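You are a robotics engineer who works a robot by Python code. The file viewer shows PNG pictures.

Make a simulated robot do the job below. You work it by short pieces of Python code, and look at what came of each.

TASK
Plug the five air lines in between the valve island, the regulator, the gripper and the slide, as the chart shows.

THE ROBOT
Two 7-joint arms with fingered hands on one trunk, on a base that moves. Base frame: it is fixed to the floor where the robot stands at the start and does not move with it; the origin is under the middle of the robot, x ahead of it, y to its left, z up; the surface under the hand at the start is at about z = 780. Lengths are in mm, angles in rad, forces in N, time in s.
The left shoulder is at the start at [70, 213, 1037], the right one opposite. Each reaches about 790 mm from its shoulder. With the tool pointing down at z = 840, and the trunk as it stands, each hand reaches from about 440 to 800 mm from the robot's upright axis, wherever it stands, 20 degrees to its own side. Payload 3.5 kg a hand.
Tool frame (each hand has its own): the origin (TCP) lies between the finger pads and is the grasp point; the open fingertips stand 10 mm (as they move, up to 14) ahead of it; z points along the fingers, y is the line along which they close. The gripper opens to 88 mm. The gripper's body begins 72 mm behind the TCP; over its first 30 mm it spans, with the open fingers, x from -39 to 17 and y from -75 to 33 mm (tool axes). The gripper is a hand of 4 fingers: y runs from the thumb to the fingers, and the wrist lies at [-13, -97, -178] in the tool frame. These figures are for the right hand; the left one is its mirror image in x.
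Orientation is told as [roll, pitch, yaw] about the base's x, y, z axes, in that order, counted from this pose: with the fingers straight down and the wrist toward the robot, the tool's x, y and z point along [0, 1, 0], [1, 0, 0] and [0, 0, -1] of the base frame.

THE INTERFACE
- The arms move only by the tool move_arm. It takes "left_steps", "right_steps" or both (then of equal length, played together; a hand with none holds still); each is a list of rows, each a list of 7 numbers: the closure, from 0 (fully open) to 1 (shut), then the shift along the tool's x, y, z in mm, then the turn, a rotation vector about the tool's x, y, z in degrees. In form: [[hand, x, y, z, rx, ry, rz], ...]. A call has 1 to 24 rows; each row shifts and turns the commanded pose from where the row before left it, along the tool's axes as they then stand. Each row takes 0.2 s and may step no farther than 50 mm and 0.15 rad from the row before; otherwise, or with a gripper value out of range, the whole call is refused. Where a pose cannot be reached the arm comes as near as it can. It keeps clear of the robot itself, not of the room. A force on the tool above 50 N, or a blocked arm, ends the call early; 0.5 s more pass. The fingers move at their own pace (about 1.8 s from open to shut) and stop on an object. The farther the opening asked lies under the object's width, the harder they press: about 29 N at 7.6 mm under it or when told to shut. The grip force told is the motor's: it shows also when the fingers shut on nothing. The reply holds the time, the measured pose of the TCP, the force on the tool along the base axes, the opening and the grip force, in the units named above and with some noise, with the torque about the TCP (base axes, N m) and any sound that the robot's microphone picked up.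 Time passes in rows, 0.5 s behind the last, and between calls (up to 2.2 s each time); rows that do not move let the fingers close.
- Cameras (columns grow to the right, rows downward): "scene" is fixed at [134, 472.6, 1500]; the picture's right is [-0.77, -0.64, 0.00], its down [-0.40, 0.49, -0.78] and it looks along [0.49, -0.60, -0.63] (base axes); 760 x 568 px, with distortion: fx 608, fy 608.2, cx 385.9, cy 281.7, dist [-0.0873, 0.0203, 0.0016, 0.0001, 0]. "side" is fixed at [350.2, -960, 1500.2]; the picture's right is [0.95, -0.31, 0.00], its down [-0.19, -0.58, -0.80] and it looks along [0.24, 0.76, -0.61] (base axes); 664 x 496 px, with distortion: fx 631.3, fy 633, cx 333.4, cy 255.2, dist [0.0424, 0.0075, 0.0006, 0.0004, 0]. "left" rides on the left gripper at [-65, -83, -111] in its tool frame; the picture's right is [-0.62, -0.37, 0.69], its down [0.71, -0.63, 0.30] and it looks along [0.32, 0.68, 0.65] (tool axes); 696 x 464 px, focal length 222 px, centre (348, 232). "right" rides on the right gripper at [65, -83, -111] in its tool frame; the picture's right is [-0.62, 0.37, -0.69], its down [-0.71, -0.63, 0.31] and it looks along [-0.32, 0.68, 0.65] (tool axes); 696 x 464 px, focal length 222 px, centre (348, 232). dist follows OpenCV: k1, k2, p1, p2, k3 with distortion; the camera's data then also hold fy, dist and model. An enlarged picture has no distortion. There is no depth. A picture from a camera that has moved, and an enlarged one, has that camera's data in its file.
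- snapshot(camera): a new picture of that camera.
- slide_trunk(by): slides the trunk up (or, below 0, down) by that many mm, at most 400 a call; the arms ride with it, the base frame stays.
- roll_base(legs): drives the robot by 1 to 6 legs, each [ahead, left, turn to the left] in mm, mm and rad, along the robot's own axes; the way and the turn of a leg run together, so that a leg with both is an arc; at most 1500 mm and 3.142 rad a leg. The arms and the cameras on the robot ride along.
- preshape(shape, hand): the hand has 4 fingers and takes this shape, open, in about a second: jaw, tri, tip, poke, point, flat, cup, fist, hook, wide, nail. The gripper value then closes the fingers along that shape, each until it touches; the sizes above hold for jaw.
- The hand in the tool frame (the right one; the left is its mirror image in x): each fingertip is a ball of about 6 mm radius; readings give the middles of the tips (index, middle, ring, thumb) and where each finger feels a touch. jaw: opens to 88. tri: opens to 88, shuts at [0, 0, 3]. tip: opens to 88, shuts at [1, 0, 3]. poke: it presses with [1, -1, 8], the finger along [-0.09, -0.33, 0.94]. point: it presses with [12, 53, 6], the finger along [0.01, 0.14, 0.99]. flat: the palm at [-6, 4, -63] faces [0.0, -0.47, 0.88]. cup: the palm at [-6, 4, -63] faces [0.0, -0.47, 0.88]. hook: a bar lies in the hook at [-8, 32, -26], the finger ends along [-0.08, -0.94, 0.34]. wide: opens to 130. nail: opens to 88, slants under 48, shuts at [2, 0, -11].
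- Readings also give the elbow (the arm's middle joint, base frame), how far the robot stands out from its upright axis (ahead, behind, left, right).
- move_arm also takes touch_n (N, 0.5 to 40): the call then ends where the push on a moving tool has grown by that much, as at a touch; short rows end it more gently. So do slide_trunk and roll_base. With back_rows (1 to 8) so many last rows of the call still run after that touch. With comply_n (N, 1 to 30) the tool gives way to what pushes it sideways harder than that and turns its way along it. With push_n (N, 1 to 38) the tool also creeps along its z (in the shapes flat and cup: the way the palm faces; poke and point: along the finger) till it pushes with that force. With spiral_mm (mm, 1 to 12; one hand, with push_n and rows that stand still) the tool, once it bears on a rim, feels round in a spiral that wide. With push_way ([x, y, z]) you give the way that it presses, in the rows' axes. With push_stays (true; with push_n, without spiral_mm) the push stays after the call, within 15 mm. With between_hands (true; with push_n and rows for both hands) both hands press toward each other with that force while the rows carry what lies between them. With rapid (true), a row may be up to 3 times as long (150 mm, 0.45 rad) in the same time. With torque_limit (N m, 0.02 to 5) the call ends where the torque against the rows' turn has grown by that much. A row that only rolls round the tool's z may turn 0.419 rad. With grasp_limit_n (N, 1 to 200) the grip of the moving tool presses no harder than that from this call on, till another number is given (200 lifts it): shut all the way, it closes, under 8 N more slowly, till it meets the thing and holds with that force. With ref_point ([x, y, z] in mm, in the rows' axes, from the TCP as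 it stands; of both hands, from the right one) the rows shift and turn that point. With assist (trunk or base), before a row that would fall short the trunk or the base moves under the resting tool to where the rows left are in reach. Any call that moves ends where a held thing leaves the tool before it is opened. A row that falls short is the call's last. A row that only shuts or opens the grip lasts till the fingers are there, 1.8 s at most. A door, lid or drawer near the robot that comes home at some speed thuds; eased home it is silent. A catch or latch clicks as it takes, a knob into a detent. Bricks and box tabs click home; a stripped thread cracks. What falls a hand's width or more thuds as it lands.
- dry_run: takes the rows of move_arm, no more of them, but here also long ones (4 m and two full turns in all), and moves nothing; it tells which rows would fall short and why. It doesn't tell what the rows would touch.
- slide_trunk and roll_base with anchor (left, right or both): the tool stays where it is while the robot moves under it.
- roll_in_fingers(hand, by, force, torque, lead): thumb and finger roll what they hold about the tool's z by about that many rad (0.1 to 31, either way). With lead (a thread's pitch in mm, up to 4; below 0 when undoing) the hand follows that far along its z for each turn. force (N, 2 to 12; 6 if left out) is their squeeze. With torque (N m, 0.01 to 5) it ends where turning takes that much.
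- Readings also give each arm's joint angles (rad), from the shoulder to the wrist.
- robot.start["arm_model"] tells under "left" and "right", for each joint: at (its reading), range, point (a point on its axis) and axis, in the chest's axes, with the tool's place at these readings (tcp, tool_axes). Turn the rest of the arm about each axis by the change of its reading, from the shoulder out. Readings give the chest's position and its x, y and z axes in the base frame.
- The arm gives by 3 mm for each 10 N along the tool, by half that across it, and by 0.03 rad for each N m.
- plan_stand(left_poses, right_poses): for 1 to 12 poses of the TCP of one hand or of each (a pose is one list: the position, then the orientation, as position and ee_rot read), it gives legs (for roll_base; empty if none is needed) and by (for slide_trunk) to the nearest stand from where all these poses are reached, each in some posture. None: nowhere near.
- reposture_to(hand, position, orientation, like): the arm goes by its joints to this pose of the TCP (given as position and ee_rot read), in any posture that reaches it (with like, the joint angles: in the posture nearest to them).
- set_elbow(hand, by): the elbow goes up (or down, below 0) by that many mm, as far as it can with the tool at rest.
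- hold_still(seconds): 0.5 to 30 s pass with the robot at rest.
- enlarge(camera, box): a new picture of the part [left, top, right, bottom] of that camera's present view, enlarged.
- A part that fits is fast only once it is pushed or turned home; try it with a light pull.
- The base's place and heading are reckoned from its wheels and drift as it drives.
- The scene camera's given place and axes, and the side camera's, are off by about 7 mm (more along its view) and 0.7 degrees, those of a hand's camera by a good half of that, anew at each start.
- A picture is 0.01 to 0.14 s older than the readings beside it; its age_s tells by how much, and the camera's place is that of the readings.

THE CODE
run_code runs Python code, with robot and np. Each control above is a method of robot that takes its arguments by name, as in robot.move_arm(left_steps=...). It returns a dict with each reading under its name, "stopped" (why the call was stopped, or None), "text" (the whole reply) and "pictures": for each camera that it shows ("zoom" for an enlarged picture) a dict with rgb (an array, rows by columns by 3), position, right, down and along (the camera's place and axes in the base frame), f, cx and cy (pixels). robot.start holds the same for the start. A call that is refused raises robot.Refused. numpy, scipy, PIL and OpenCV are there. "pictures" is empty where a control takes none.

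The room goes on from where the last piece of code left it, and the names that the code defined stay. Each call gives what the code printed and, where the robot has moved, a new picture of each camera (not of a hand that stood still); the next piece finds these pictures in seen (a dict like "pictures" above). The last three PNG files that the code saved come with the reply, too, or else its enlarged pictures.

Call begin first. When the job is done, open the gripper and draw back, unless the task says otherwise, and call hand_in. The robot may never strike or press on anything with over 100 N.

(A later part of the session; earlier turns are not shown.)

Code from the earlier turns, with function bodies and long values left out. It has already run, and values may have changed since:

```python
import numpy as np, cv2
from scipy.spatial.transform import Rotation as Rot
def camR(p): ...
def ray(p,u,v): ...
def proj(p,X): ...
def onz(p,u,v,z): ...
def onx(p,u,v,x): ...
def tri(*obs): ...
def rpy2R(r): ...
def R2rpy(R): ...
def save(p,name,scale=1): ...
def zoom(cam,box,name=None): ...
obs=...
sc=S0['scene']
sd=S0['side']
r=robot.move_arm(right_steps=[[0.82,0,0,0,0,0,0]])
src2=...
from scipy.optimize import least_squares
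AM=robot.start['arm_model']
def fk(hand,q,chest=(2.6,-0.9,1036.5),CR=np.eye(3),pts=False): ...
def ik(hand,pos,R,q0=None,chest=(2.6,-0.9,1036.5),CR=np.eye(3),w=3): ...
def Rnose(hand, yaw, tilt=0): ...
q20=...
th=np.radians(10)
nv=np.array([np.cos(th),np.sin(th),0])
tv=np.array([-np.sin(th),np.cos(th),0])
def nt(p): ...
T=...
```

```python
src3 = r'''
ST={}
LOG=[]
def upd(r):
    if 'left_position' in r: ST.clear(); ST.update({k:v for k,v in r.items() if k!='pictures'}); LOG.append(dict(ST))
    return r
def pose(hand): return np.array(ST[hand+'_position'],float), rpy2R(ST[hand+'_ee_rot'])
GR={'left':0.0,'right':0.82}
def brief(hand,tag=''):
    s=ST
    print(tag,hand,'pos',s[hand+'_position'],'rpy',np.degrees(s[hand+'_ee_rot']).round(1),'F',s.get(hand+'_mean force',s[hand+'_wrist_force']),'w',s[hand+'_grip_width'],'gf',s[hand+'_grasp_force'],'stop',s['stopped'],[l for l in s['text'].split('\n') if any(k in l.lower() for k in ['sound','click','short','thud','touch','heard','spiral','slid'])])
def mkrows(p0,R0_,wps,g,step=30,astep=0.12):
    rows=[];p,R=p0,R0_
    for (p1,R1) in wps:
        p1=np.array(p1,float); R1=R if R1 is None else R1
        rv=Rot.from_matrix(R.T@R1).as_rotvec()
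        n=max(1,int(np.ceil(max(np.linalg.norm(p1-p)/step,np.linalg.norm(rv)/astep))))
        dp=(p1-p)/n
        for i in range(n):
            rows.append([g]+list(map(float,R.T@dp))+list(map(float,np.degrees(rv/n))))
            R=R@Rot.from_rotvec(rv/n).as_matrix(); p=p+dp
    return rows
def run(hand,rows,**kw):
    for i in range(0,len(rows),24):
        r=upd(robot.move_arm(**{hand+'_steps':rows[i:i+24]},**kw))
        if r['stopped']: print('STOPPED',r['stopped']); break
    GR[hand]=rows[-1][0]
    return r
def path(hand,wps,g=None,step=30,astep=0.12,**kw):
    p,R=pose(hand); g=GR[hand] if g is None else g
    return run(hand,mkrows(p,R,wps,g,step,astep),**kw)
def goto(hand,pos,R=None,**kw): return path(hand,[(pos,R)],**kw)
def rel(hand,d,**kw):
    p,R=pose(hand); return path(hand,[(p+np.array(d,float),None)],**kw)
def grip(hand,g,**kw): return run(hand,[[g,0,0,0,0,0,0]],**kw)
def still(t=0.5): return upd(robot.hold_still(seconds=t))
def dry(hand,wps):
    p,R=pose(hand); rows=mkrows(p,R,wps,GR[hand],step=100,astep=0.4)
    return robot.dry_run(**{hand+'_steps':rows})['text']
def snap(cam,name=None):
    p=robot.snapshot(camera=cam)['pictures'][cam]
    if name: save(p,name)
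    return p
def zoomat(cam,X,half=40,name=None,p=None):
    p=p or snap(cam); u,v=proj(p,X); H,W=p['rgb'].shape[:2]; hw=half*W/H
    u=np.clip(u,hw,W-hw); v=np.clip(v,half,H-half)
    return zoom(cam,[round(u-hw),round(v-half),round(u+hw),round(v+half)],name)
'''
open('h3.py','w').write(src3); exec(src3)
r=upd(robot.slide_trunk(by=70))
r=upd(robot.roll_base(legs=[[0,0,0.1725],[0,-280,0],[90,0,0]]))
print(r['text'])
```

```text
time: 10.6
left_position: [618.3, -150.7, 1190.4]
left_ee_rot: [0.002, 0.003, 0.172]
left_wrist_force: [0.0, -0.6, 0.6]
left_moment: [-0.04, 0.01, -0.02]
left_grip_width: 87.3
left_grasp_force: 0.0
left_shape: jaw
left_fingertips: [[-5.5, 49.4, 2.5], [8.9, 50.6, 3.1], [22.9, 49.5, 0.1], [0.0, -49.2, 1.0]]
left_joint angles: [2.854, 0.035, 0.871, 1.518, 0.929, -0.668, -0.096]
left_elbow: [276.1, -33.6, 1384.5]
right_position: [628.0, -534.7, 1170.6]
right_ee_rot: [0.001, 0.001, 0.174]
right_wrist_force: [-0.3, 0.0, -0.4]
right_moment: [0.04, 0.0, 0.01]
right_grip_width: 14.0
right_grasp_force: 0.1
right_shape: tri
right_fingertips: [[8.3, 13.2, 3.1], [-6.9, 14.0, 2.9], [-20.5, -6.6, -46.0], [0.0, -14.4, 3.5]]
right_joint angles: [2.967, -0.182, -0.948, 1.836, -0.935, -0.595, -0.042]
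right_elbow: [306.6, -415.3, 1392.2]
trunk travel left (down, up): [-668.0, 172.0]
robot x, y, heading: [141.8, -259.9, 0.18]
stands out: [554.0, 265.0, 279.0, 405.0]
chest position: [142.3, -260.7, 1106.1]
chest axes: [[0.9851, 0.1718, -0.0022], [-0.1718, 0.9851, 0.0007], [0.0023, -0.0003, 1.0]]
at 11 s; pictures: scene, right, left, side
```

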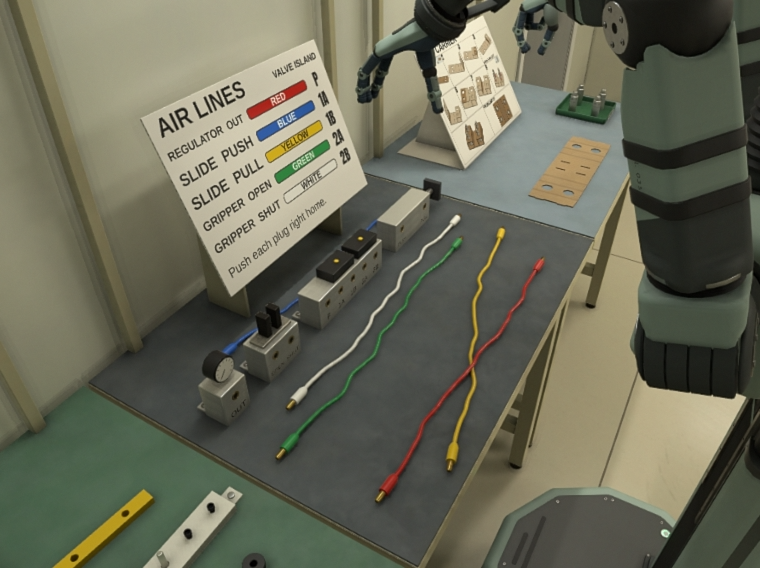

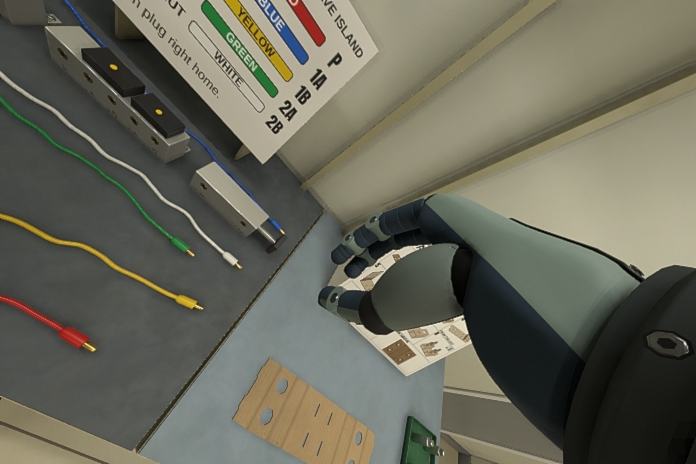

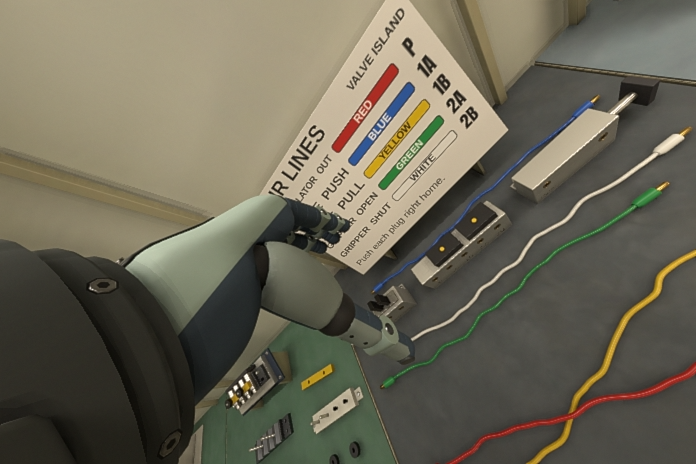

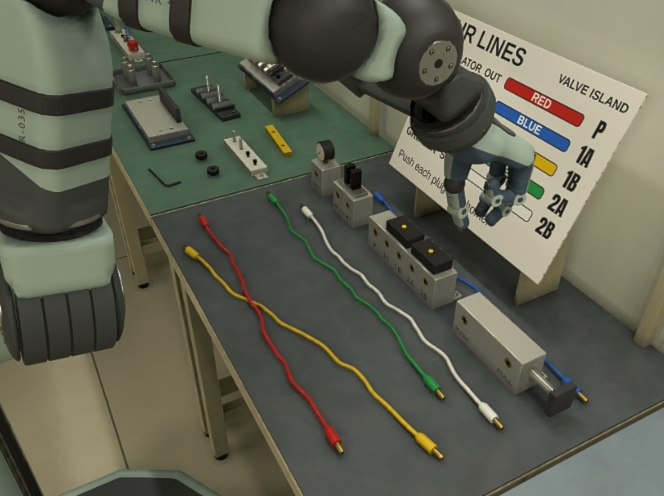

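```python
def W(n,t,z): return n*nv+t*tv+np.array([0,0,z])
upd(robot.preshape(shape='tri',hand='left'))
wl=[(W(540,-60,950),Rnose('left',100,0))]; wr=[(W(540,-520,950),Rnose('right',-80,0))]
print(dry('left',wl)); print(dry('right',wr))
path('left',wl,g=0.6); brief('left')
path('right',wr,g=0.6); brief('right')
print(wl[0][0],wr[0][0],ST['left_joint angles'],ST['right_joint angles'],ST['chest position'])
```

```text
every row is in reach
left fingertips at the last pose, as now bent (base frame): [[591.0, 36.0, 948.0], [589.0, 50.0, 947.0], [531.0, 54.0, 992.0], [492.0, 26.0, 949.0]]
every row is in reach
right fingertips at the last pose, as now bent (base frame): [[634.0, -409.0, 946.0], [637.0, -424.0, 946.0], [620.0, -441.0, 995.0], [609.0, -421.0, 946.0]]
 left pos [539.5, 38.6, 949.7] rpy [0.  0.2 9.9] F [0.2, 0.2, 0.0] w 34.4 gf 0.1 stop None []
 right pos [623.1, -419.8, 950.6] rpy [-0.1  0.1 10. ] F [0.1, -0.4, 0.1] w 33.4 gf 0.1 stop None []
[542.215  34.682 950.   ] [ 622.093 -418.33   950.   ] [2.658, 0.744, 0.56, 2.347, 0.836, 0.206, -0.215] [2.742, -0.232, -0.393, 2.334, -0.461, 0.169, -0.093] [142.2, -258.8, 1105.0]
at 18 s; pictures: scene, right, left, side
```

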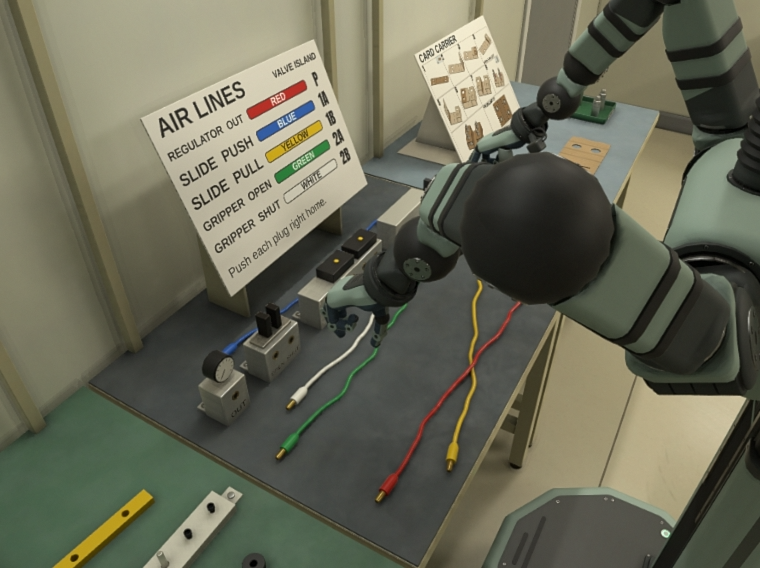

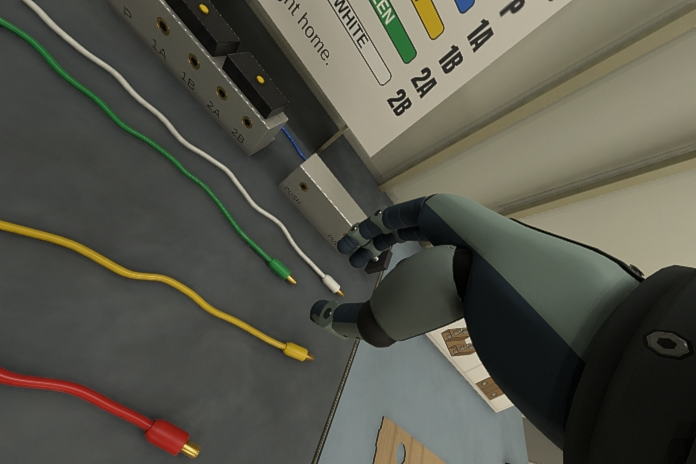

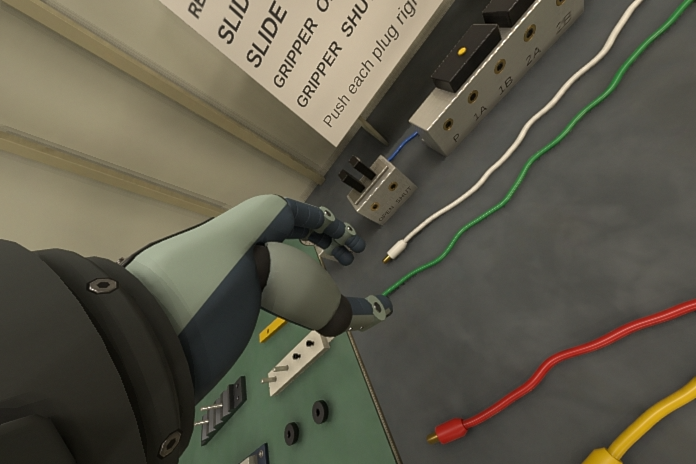

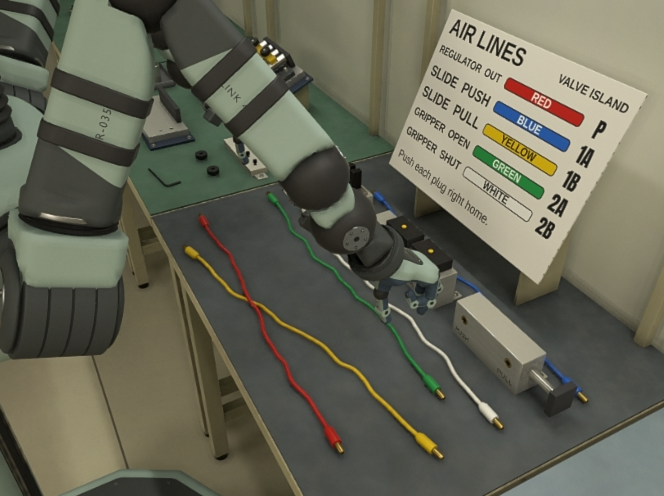

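```python
src4=r'''
def findring(z,X,maxd=150):
    im=z['rgb'].astype(np.float32); im=cv2.GaussianBlur(im,(0,0),1.0)
    r,g,b=im[...,0],im[...,1],im[...,2]
    sat=(r-b)/(r+10)
    m=((sat>0.42)&(r>35)&(g>0.55*r)&(g<1.0*r)).astype(np.uint8)
    m=cv2.morphologyEx(m,cv2.MORPH_CLOSE,np.ones((5,5),np.uint8))
    cs,h=cv2.findContours(m,cv2.RETR_EXTERNAL,cv2.CHAIN_APPROX_NONE)
    u0=proj(z,X); d=(np.array(X)-z['position'])@np.array(z['along']); s=z['f']/d
    best=None
    for c in cs:
        if len(c)<30: continue
        hull=cv2.convexHull(c)
        if len(hull)<6: continue
        e=cv2.fitEllipse(c); (cx,cy),(a,b_),ang=e
        big=max(a,b_)/s; fill=cv2.contourArea(c)/(np.pi*a*b_/4+1e-6)
        mk=np.zeros(m.shape,np.uint8); cv2.ellipse(mk,e,1,-1); mc=np.zeros(m.shape,np.uint8); cv2.drawContours(mc,[c],-1,1,-1)
        iou=(mk&mc).sum()/max(1,(mk|mc).sum())
        dist=np.hypot(cx-u0[0],cy-u0[1])
        hole=1-(m&mc).sum()/max(1,mc.sum())
        if 9<big<32 and iou>0.88 and dist/s<18 and hole>0.08 and (best is None or dist<best[0]): best=(dist,e,big,iou)
    return best
def montage(ims,name,cols=4,w=320):
    ims=[cv2.resize(i,(w,int(w*2/3)),interpolation=cv2.INTER_AREA) for i in ims]
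    while len(ims)%cols: ims.append(np.zeros_like(ims[0]))
    save(np.vstack([np.hstack(ims[i:i+cols]) for i in range(0,len(ims),cols)]),name)
def visible(p,X,mg=12):
    if (np.array(X)-p['position'])@np.array(p['along'])<20: return False
    u,v=proj(p,X); H,W_=p['rgb'].shape[:2]; return mg<u<W_-mg and mg<v<H-mg
def meta(z): return {k:v for k,v in z.items() if k!='rgb'}
OBS=[]
def survey(cam,names=None,ims=None):
    p=snap(cam); got=[]
    for k in (names or PORT):
        X=PORT[k]
        if not visible(p,X): continue
        z=zoomat(cam,X,half=40,p=p); b=findring(z,X); im=z['rgb'].copy()
        u0=proj(z,X); cv2.drawMarker(im,(int(u0[0]),int(u0[1])),(255,0,0),0,20,2)
        if b:
            cv2.ellipse(im,b[1],(0,255,0),1); OBS.append(dict(cam=cam,k=k,uv=np.array(b[1][0]),z=meta(z),pose=pose(cam) if cam in GR else None,time=ST['time'])); got.append(k)
        cv2.putText(im,k,(10,50),0,1.6,(255,255,0),3)
        if ims is not None: ims.append(im)
    return got
'''
open('h4.py','w').write(src4); exec(src4)
PORT={k:tri(*obs[k])[0] for k in ['OUT','OPEN','SHUT','P','1A','1B','2A','2B','PUSH']}
PORT['PULL']=PORT['PUSH']-100*tv
for k in PORT: PORT[k][2]=823
ims=[]
print(survey('left',ims=ims),survey('right',ims=ims)); montage(ims,'a.png')
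```

```text
[] ['1A', '1B', '2A', '2B', 'PUSH']
at 18 s; pictures: a.png
```

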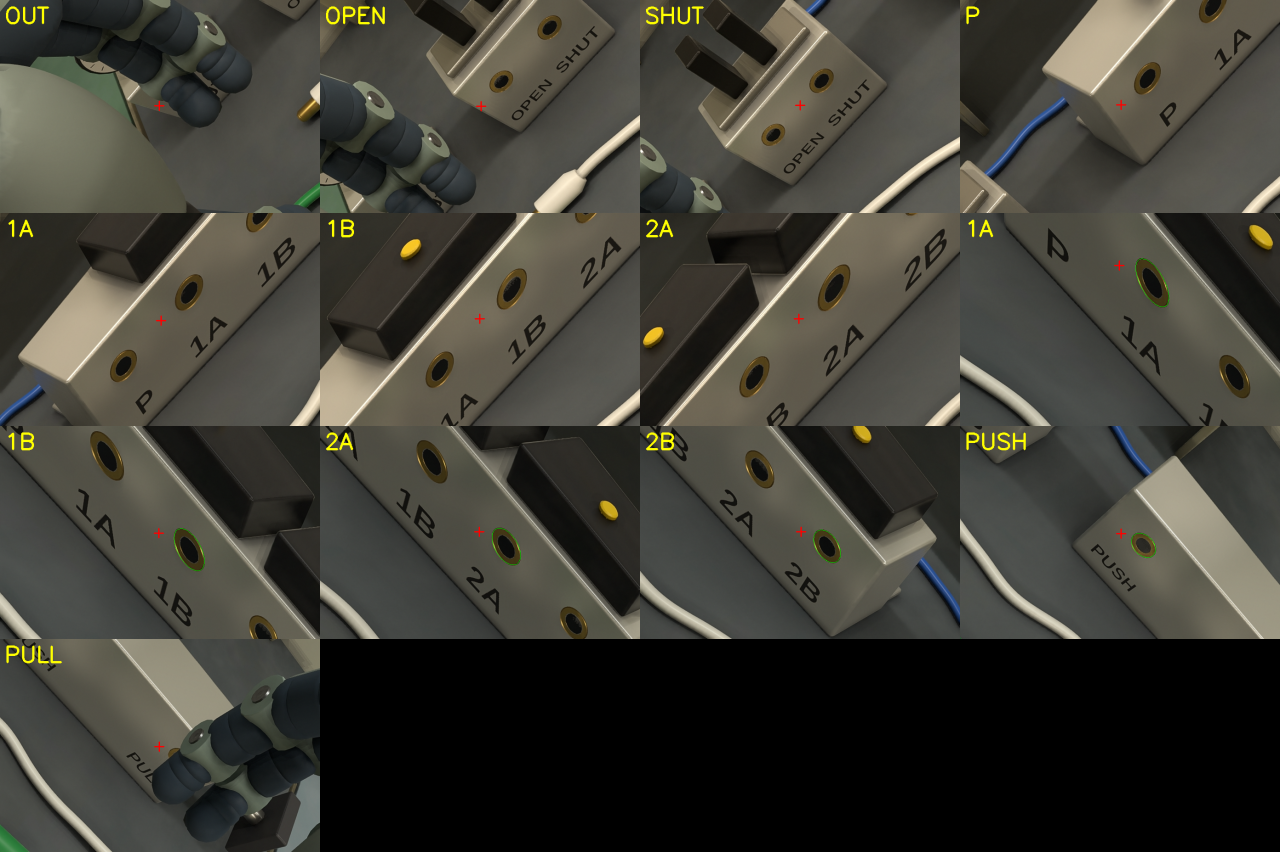

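```python
src4=src4.replace("m=((sat>0.42)&","thr=np.median(sat[sat<0.45])*0.5+0.36 if (sat<0.45).any() else 0.45\n    m=((sat>thr)&")
exec(src4)
for k in PORT: PORT[k]=PORT[k]-16*tv+np.array([0,0,2])
ims=[]
print(survey('left',ims=ims),survey('right',ims=ims))
goto('left',W(590,-20,900),Rnose('left',50,10)); brief('left'); print(survey('left',ims=ims))
goto('right',W(590,-560,900),Rnose('right',-30,10)); brief('right'); print(survey('right',ims=ims))
montage(ims,'a.png',cols=6,w=240)
```

```text
['OPEN', 'SHUT', 'P', '1A', '1B', '2A'] ['1A', '1B', '2A', '2B', 'PUSH']
 left pos [587.2, 79.5, 899.0] rpy [ 10.1  -0.3 -40.2] F [-0.4, -0.4, -0.2] w 34.4 gf 0.1 stop None []
['SHUT', 'P', '1A', '1B', '2A', '2B', 'PUSH']
 right pos [680.5, -448.9, 899.4] rpy [-10.2  -0.2  59.9] F [0.0, -0.2, -0.1] w 33.4 gf 0.0 stop None []
['P', '1A', '1B', '2A', '2B', 'PUSH', 'PULL']
at 23 s; pictures: scene, right, left, side, a.png
```

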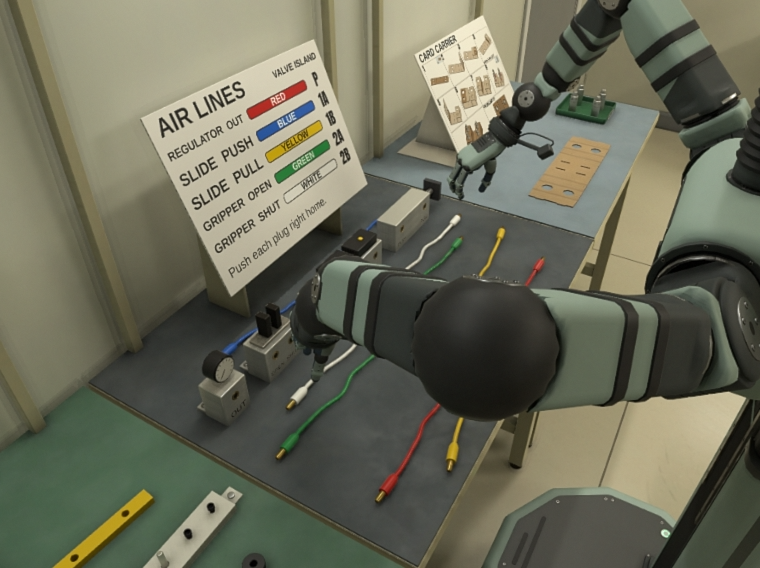

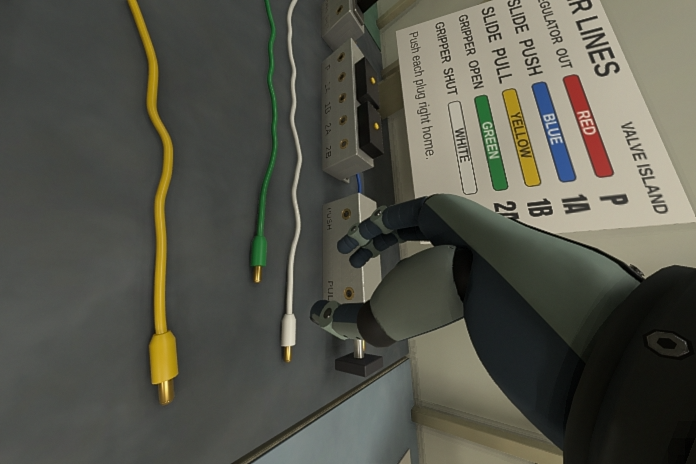

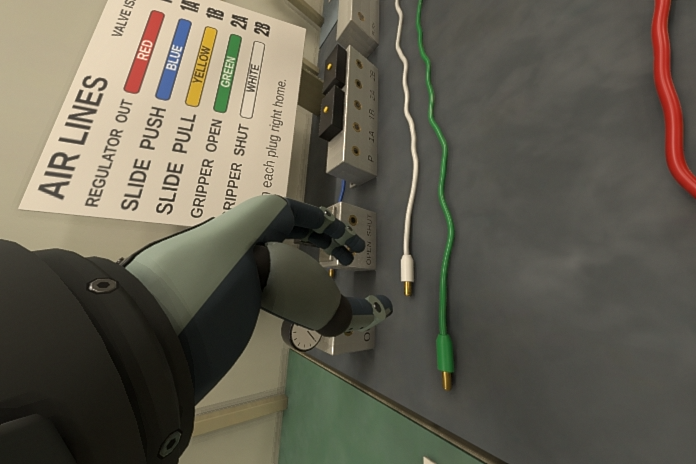

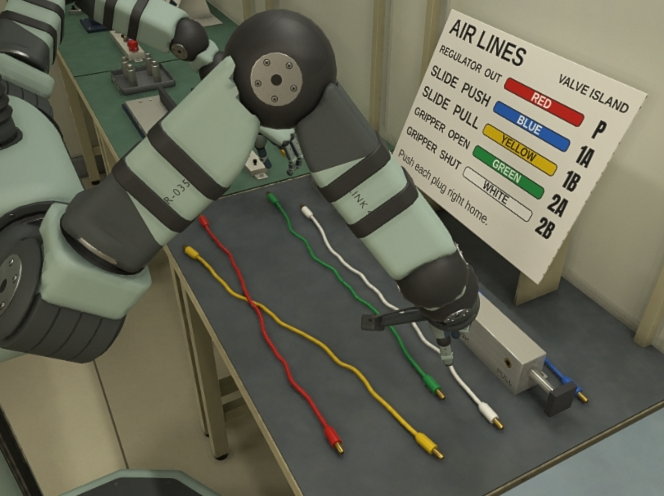

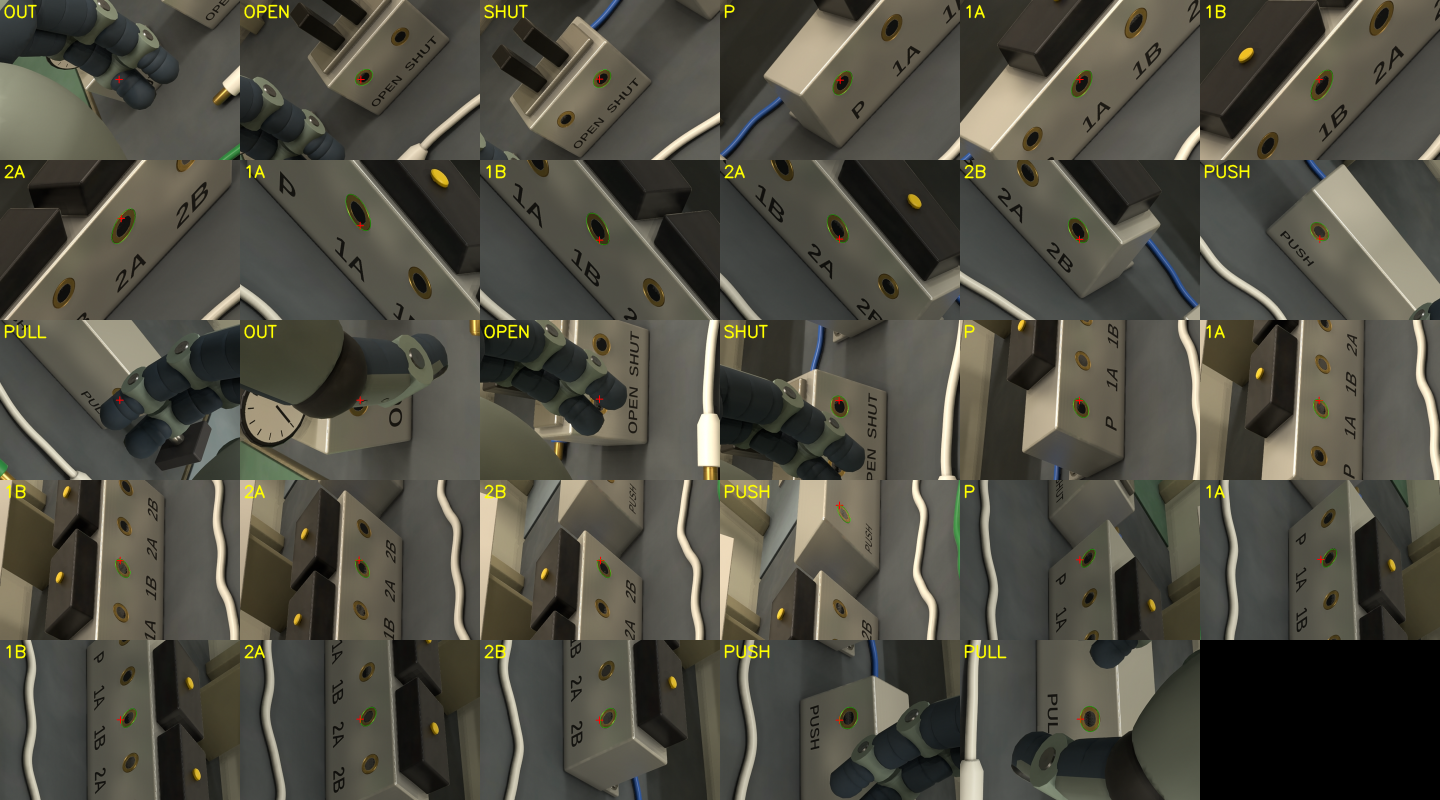

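```python
ims=[]
for (n,t,z,yaw,tilt) in [(580,40,900,25,25),(620,50,860,10,15),(570,-60,850,0,0),(625,-110,870,-10,20),(600,-200,880,10,15),(540,-120,950,30,30)]:
    goto('left',W(n,t,z),Rnose('left',yaw,tilt)); still(); print(nt(pose('left')[0]),ST['stopped'],survey('left',ims=ims))
goto('left',W(520,40,980),Rnose('left',60,0))
montage(ims,'a.png',cols=8,w=180)
ims=[]
for (n,t,z,yaw,tilt) in [(580,-590,900,-5,25),(620,-570,860,10,15),(570,-480,850,20,0),(625,-400,870,30,20),(600,-320,880,10,15),(540,-400,950,-10,30)]:
    goto('right',W(n,t,z),Rnose('right',yaw,tilt)); still(); print(nt(pose('right')[0]),ST['stopped'],survey('right',ims=ims))
montage(ims,'b.png',cols=8,w=180)
```

```text
[579.94   38.175 901.4  ] None ['SHUT', 'P', '1A', '1B', '2A', '2B']
[619.943  50.82  857.3  ] None ['P', '1A']
[568.738 -60.479 853.   ] None ['OPEN', 'SHUT']
[ 624.067 -108.923  868.7  ] None ['OPEN', 'SHUT', '1B', '2A']
[ 602.014 -198.86   881.9  ] None ['1B', 'PUSH']
[ 538.097 -121.384  948.7  ] None ['OUT', 'OPEN', 'SHUT', 'P', '1A', '1B', '2A', '2B', 'PUSH', 'PULL']
[ 579.448 -588.866  900.5  ] None ['P', '1A', '1B', '2A', '2B']
[ 617.214 -571.054  858.2  ] None ['1B', '2A', 'PUSH']
[ 574.624 -477.436  850.1  ] None ['PUSH']
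[ 622.19  -398.293  869.5  ] None ['P', '1A', '1B']
[ 602.176 -320.029  883.2  ] None ['OUT', '1A', '2A', '2B']
[ 538.756 -401.554  949.9  ] None ['OUT', 'OPEN', 'SHUT', 'P', '1A', '1B', '2A', '2B', 'PUSH', 'PULL']
at 49 s; pictures: scene, right, left, side, a.png, b.png
```

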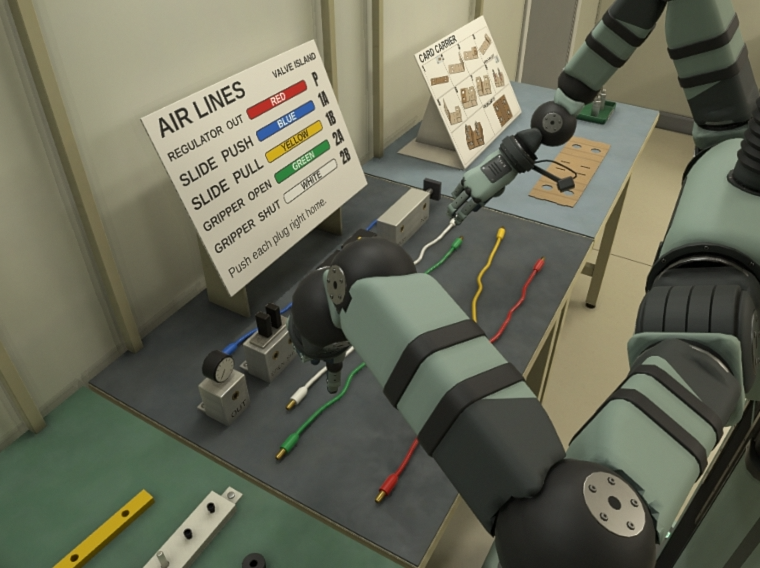

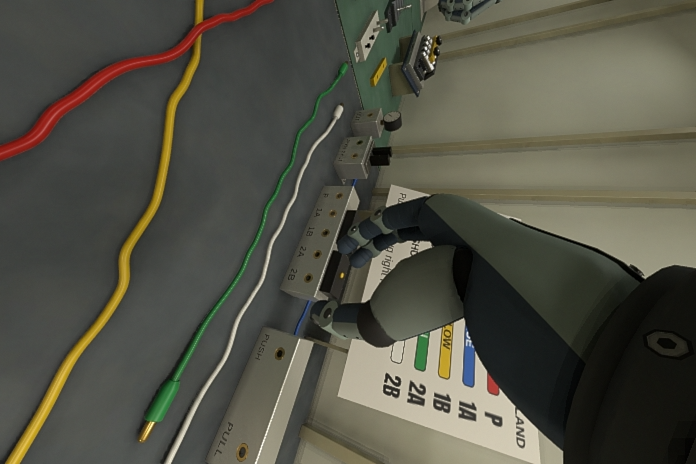

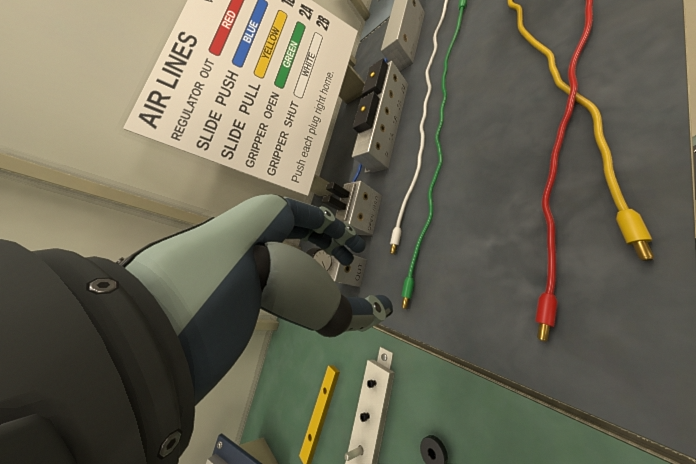

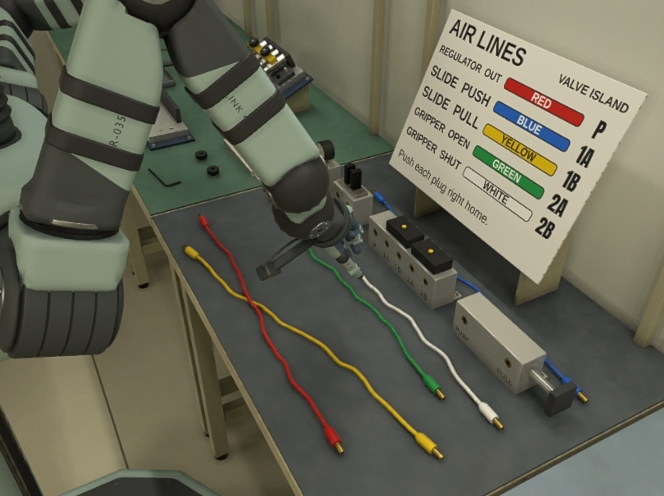

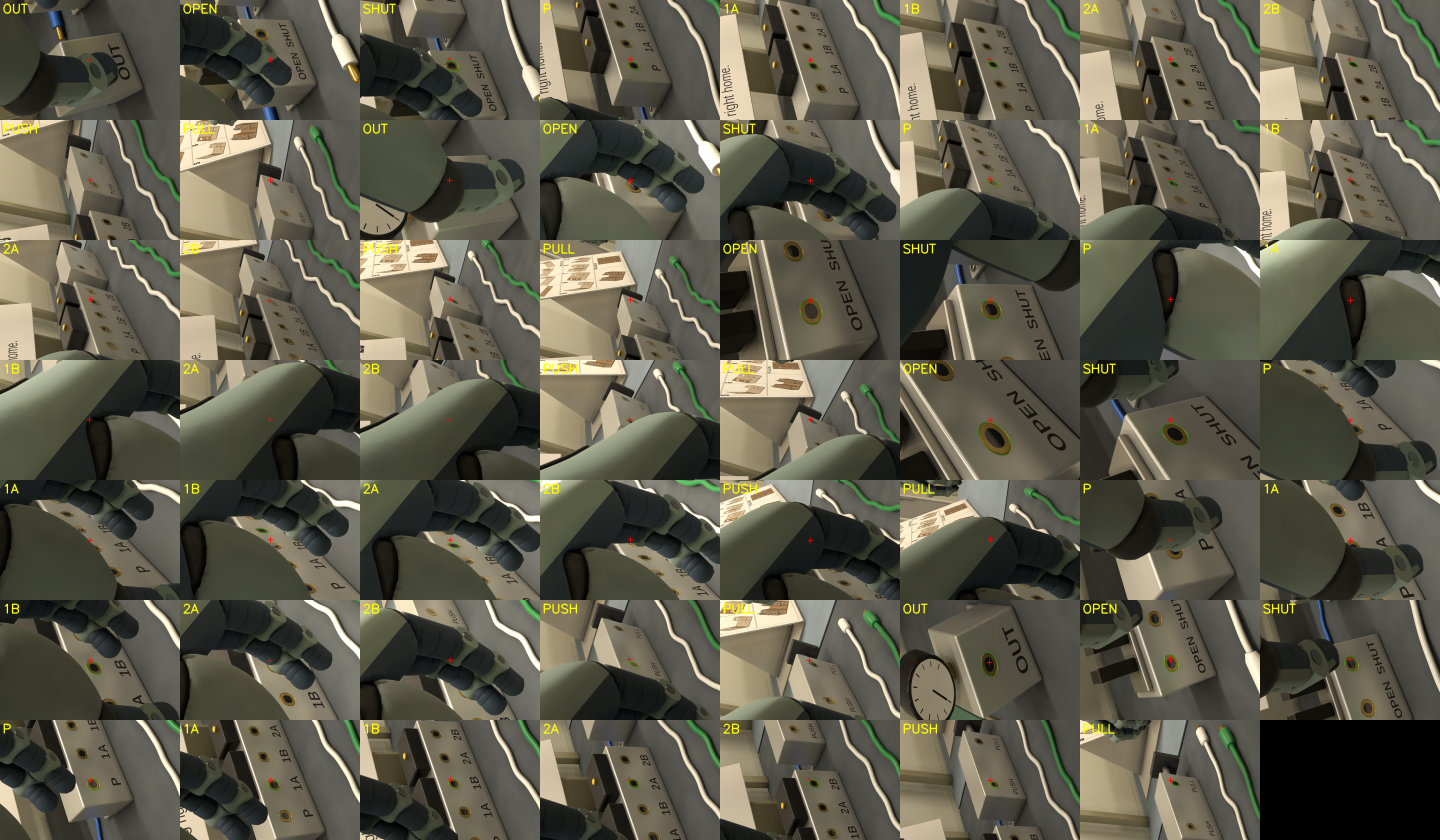

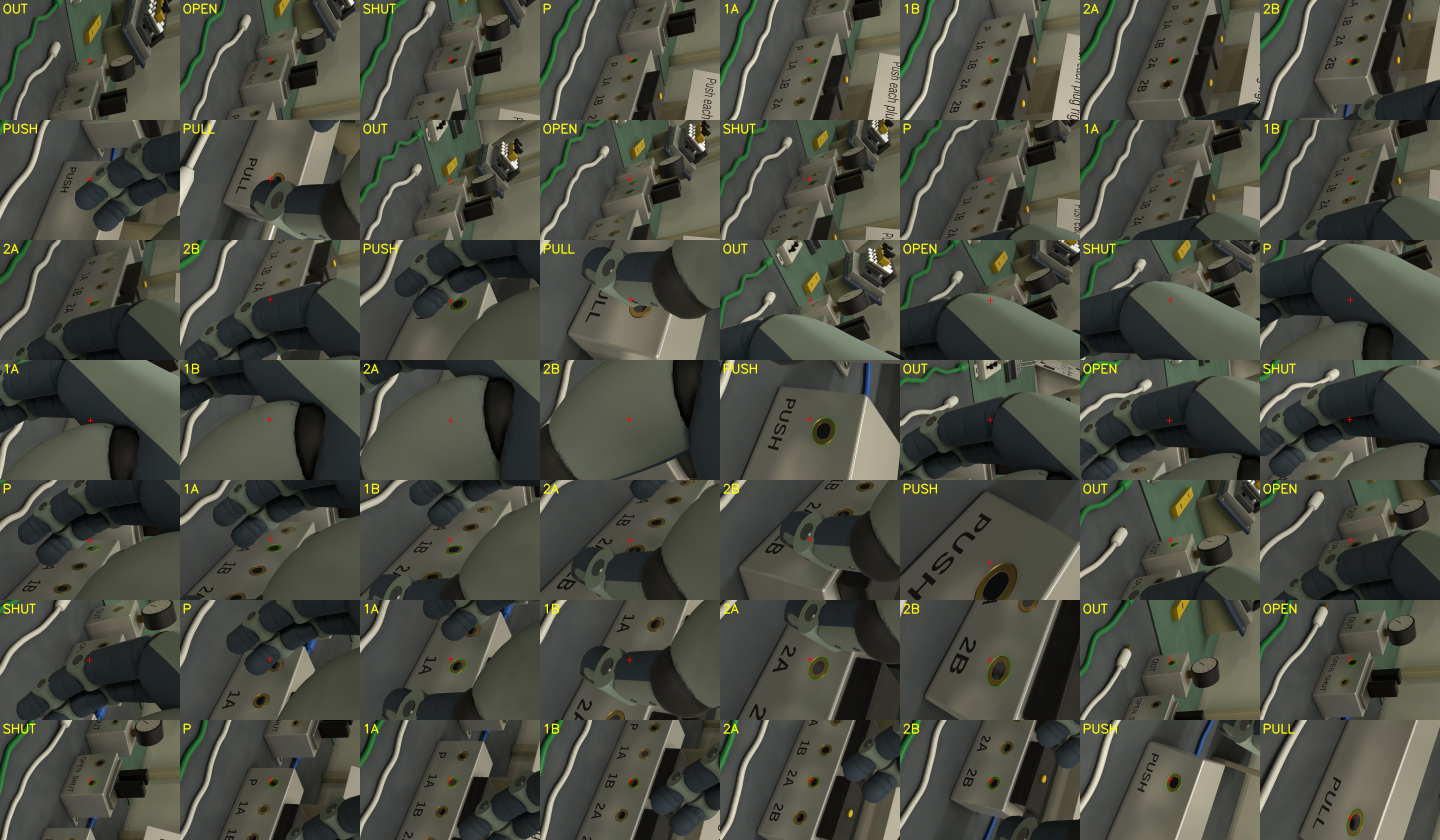

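```python
for cam in ['left','right']:
    seen_t=set()
    for o in OBS:
        if o['cam']==cam and o['time'] not in seen_t:
            seen_t.add(o['time']); p,R=o['pose']; print(cam,R.T@(o['z']['position']-p),R.T@o['z']['along'])
src5=r'''
CAL={'left':np.zeros(6),'right':np.zeros(6),'scene':np.zeros(6),'side':np.zeros(6)}
def corr(z,c):
    Rc=camR(z).T; R2=Rc@Rot.from_rotvec(c[3:6]).as_matrix()
    z2=dict(z); z2['position']=np.array(z['position'])+Rc@c[:3]; z2['right'],z2['down'],z2['along']=R2.T
    return z2
def bundle(OB,cams=('left','right')):
    names=list(PORT); views=sorted({(o['cam'],o['time']) for o in OB})
    x0=np.r_[np.concatenate([PORT[k] for k in names]),np.concatenate([CAL[c] for c in cams]),np.zeros(6*len(views))]
    nb=3*len(names); nc=nb+6*len(cams)
    def res(x,raw=False):
        out=[]
        for o in OB:
            X=x[3*names.index(o['k']):][:3]; c=x[nb+6*cams.index(o['cam']):][:6]+x[nc+6*views.index((o['cam'],o['time'])):][:6]
            z=corr(o['z'],c); d=(X-z['position'])@z['along']
            out.append((proj(z,X)-o['uv'])*d/z['f']/0.25)
        if raw: return np.array(out)*0.25
        pri=[x[nb+6*i:nb+6*i+6]/np.array([4,4,4,.008,.008,.008]) for i in range(len(cams))]
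        pv=[x[nc+6*i:nc+6*i+6]/np.array([.4,.4,.4,.0012,.0012,.0012]) for i in range(len(views))]
        return np.concatenate(out+pri+pv)
    s=least_squares(res,x0,loss='soft_l1',f_scale=1.5,x_scale='jac',max_nfev=40)
    for i,k in enumerate(names): PORT[k]=s.x[3*i:3*i+3]
    for i,c in enumerate(cams): CAL[c]=s.x[nb+6*i:nb+6*i+6]
    return res(s.x,True),s.x[nc:].reshape(-1,6)
'''
open('h5.py','w').write(src5); exec(src5)
e,pv=bundle(OBS)
en=np.linalg.norm(e,axis=1); print(len(en),np.median(en),[(o['cam'],o['k'],round(x,1)) for o,x in zip(OBS,en) if x>0.7])
OBS=[o for o,x in zip(OBS,en) if x<1.0]
e,pv=bundle(OBS)
for k in PORT: print(k,PORT[k],nt(PORT[k]))
print(CAL); print(pv[:,:3].std(0),pv[:,3:].std(0))
print(ST['left_elbow'],ST['right_elbow'],ST['left_joint angles'])
```

```text
left [ -66.12   -84.793 -109.946] [0.324 0.685 0.653]
left [ -65.66  -83.78 -111.93] [0.324 0.681 0.656]
left [ -65.382  -85.912 -111.149] [0.324 0.684 0.653]
left [ -65.933  -83.674 -111.393] [0.324 0.684 0.654]
left [ -65.496  -84.426 -110.716] [0.324 0.684 0.654]
left [ -64.789  -83.129 -111.865] [0.323 0.683 0.655]
left [ -65.83   -83.532 -109.748] [0.324 0.683 0.655]
left [ -66.439  -83.855 -111.101] [0.324 0.683 0.655]
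right [  67.629  -82.223 -109.986] [-0.326  0.683  0.654]
right [  65.817  -83.259 -113.192] [-0.325  0.683  0.654]
right [  65.2    -82.04  -111.657] [-0.323  0.684  0.654]
right [  64.108  -81.706 -110.712] [-0.325  0.684  0.653]
right [  64.808  -82.936 -110.599] [-0.324  0.684  0.653]
right [  62.902  -84.423 -109.824] [-0.322  0.684  0.655]
right [  65.087  -81.82  -111.319] [-0.324  0.683  0.655]
right [  65.638  -84.625 -111.341] [-0.325  0.685  0.652]
77 0.05493556653122332 [('left', '1B', np.float64(19.4))]
OUT [682.993 153.703 823.335] [699.307  32.767 823.335]
OPEN [698.773  59.446 823.854] [698.479 -62.798 823.854]
SHUT [705.43   19.926 824.091] [ 698.173 -102.874  824.091]
P [723.027 -83.569 824.472] [ 697.531 -207.852  824.472]
1A [ 729.801 -122.921  824.55 ] [ 697.369 -247.782  824.55 ]
1B [ 736.53  -162.258  824.67 ] [ 697.164 -287.69   824.67 ]
2A [ 743.279 -201.541  824.792] [ 696.989 -327.549  824.792]
2B [ 750.055 -240.843  824.885] [ 696.838 -367.43   824.885]
PUSH [ 767.99  -344.004  825.071] [ 696.587 -472.138  825.071]
PULL [ 785.339 -442.605  825.057] [ 696.551 -572.254  825.057]
{'left': array([-3.45 , -1.465,  0.921, -0.002, -0.003, -0.009]), 'right': array([-2.58 , -2.244,  8.009, -0.001,  0.001, -0.001]), 'scene': array([0., 0., 0., 0., 0., 0.]), 'side': array([0., 0., 0., 0., 0., 0.])}
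[0.298 0.198 0.129] [0.001 0.001 0.   ]
[170.8, 250.8, 1160.9] [375.3, -389.3, 1363.9] [2.737, 1.393, 0.714, 2.042, 1.089, -0.312, -1.527]
at 49 s; pictures: none, as the robot has not moved
```

```python
import copy
MOUNT={}
for cam in ['left','right']:
    ps=[];Rs=[];seen_t=set()
    for o in OBS:
        if o['cam']==cam and o['time'] not in seen_t:
            seen_t.add(o['time']); p,R=o['pose']; ps.append(R.T@(o['z']['position']-p)); Rs.append(R.T@camR(o['z']).T)
    MOUNT[cam]=(np.mean(ps,0),Rot.from_matrix(Rs).mean().as_matrix()); print(cam,MOUNT[cam][0],np.std(ps,0)); print(MOUNT[cam][1].T)
PORT_A=copy.deepcopy(PORT); CAL_A=copy.deepcopy(CAL)
def rawres(OB): 
    out=[]
    for o in OB:
        z=corr(o['z'],CAL[o['cam']]); X=PORT[o['k']]; out.append((proj(z,X)-o['uv'])*((X-z['position'])@z['along'])/z['f'])
    return np.array(out)
print('given cam pose rms',rawres(OBS).std(0))
OB2=[]
for o in OBS:
    o2=dict(o); z=dict(o['z']); p,R=o['pose']; m=MOUNT[o['cam']]
    z['position']=p+R@m[0]; z['right'],z['down'],z['along']=(R@m[1]).T; o2['z']=z; OB2.append(o2)
e,pv=bundle(OB2); print('TCP based rms',rawres(OB2).std(0),pv[:,:3].std(0),CAL)
for k in PORT: print(k,nt(PORT[k]))
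PORT_B=copy.deepcopy(PORT); CAL_B=copy.deepcopy(CAL)
PORT.update(copy.deepcopy(PORT_A)); CAL.update(copy.deepcopy(CAL_A))
for i in range(5):
    still(); p,R=pose('right'); z=snap('right'); print(p,R.T@(z['position']-p),z['position'])
```

```text
left [ -65.706  -84.138 -110.981] [0.47  0.827 0.755]
[[-0.621 -0.369  0.692]
 [ 0.714 -0.63   0.305]
 [ 0.324  0.683  0.654]]
right [  65.149  -82.879 -111.079] [1.279 1.073 1.004]
[[-0.62   0.368 -0.693]
 [-0.715 -0.63   0.304]
 [-0.324  0.684  0.654]]
given cam pose rms [0.644 0.547]
TCP based rms [0.423 0.561] [0.254 0.268 0.439] {'left': array([-3.507, -0.572,  1.334,  0.   , -0.002, -0.009]), 'right': array([-3.076, -0.942,  6.948,  0.002,  0.001,  0.001]), 'scene': array([0., 0., 0., 0., 0., 0.]), 'side': array([0., 0., 0., 0., 0., 0.])}
OUT [698.092  32.238 824.362]
OPEN [698.082 -62.452 824.047]
SHUT [ 697.91  -102.452  824.149]
P [ 697.651 -207.519  824.156]
1A [ 697.532 -247.55   824.125]
1B [ 697.401 -287.63   824.126]
2A [ 697.316 -327.758  824.113]
2B [ 697.232 -367.876  824.077]
PUSH [ 696.86  -473.205  824.243]
PULL [ 696.273 -573.15   824.348]
[ 600.3 -301.9  949.8] [  65.638  -84.625 -111.341] [ 475.  -366.  1013.5]
[ 600.3 -301.9  949.8] [  65.638  -84.625 -111.341] [ 475.  -366.  1013.5]
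[ 600.3 -301.9  949.9] [  65.688  -84.626 -111.254] [ 475.  -366.  1013.5]
[ 600.3 -301.9  949.9] [  65.688  -84.626 -111.254] [ 475.  -366.  1013.5]
[ 600.3 -301.9  949.9] [  65.688  -84.626 -111.254] [ 475.  -366.  1013.5]
at 52 s; pictures: scene, side
```

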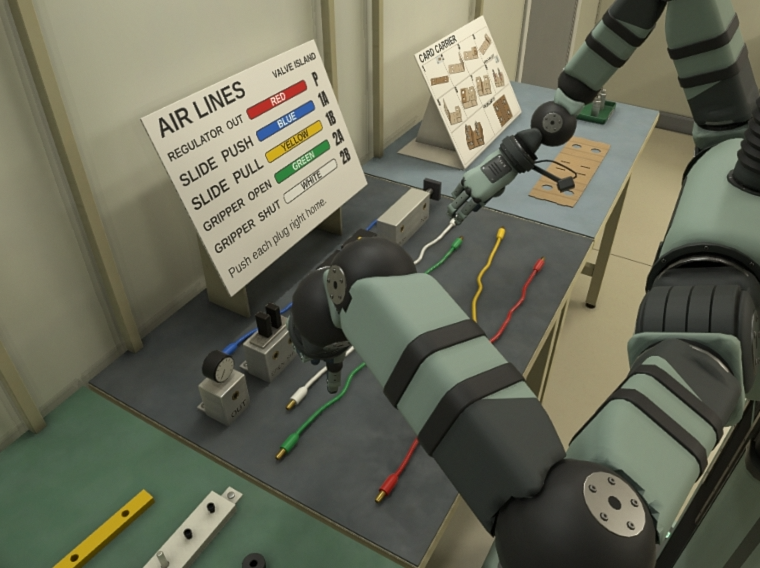

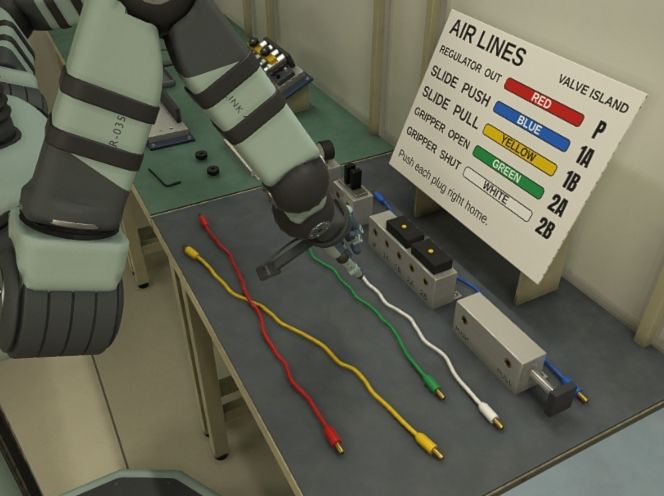

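```python
PORT.update(copy.deepcopy(PORT_B)); CAL.update(copy.deepcopy(CAL_B))
src6=r'''
def fix(cam,z):
    z=dict(z)
    if cam in GR:
        p,R=pose(cam); m=MOUNT[cam]
        z['position']=p+R@m[0]; z['right'],z['down'],z['along']=(R@m[1]).T
    return corr(z,CAL[cam])
def csnap(cam,name=None): return fix(cam,snap(cam,name))
def czoom(cam,X,half=40,name=None):
    return fix(cam,zoomat(cam,X,half,name,p=csnap(cam)))
def gotox(hand,pos,R=None,tol=0.5,n=2,**kw):
    if R is None: R=pose(hand)[1]
    r=goto(hand,pos,R,**kw)
    for i in range(n):
        if r['stopped']: break
        p,Rm=pose(hand)
        if np.linalg.norm(p-pos)<tol and np.linalg.norm(Rot.from_matrix(Rm.T@R).as_rotvec())<0.005: break
        r=goto(hand,pos,R,**kw)
    return r
'''
open('h6.py','w').write(src6); exec(src6)
goto('right',W(620,-590,860),Rnose('right',-75,0)); still(); brief('right')
v1=czoom('right',W(638,-622,787),45,'a.png')
goto('right',W(640,-640,850),Rnose('right',-30,0)); still(); brief('right')
v2=czoom('right',W(638,-622,787),45,'b.png')
```

```text
right pos [713.0, -474.5, 856.3] rpy [-0.1  0.  14.8] F [-0.12, -0.02, -0.4] w 33.4 gf 0.0 stop None []
 right pos [742.8, -518.9, 851.4] rpy [ 0.2 -0.1 60.2] F [0.21, 0.29, -0.27] w 33.4 gf 0.0 stop None []
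at 58 s; pictures: scene, right, side, a.png, b.png
```

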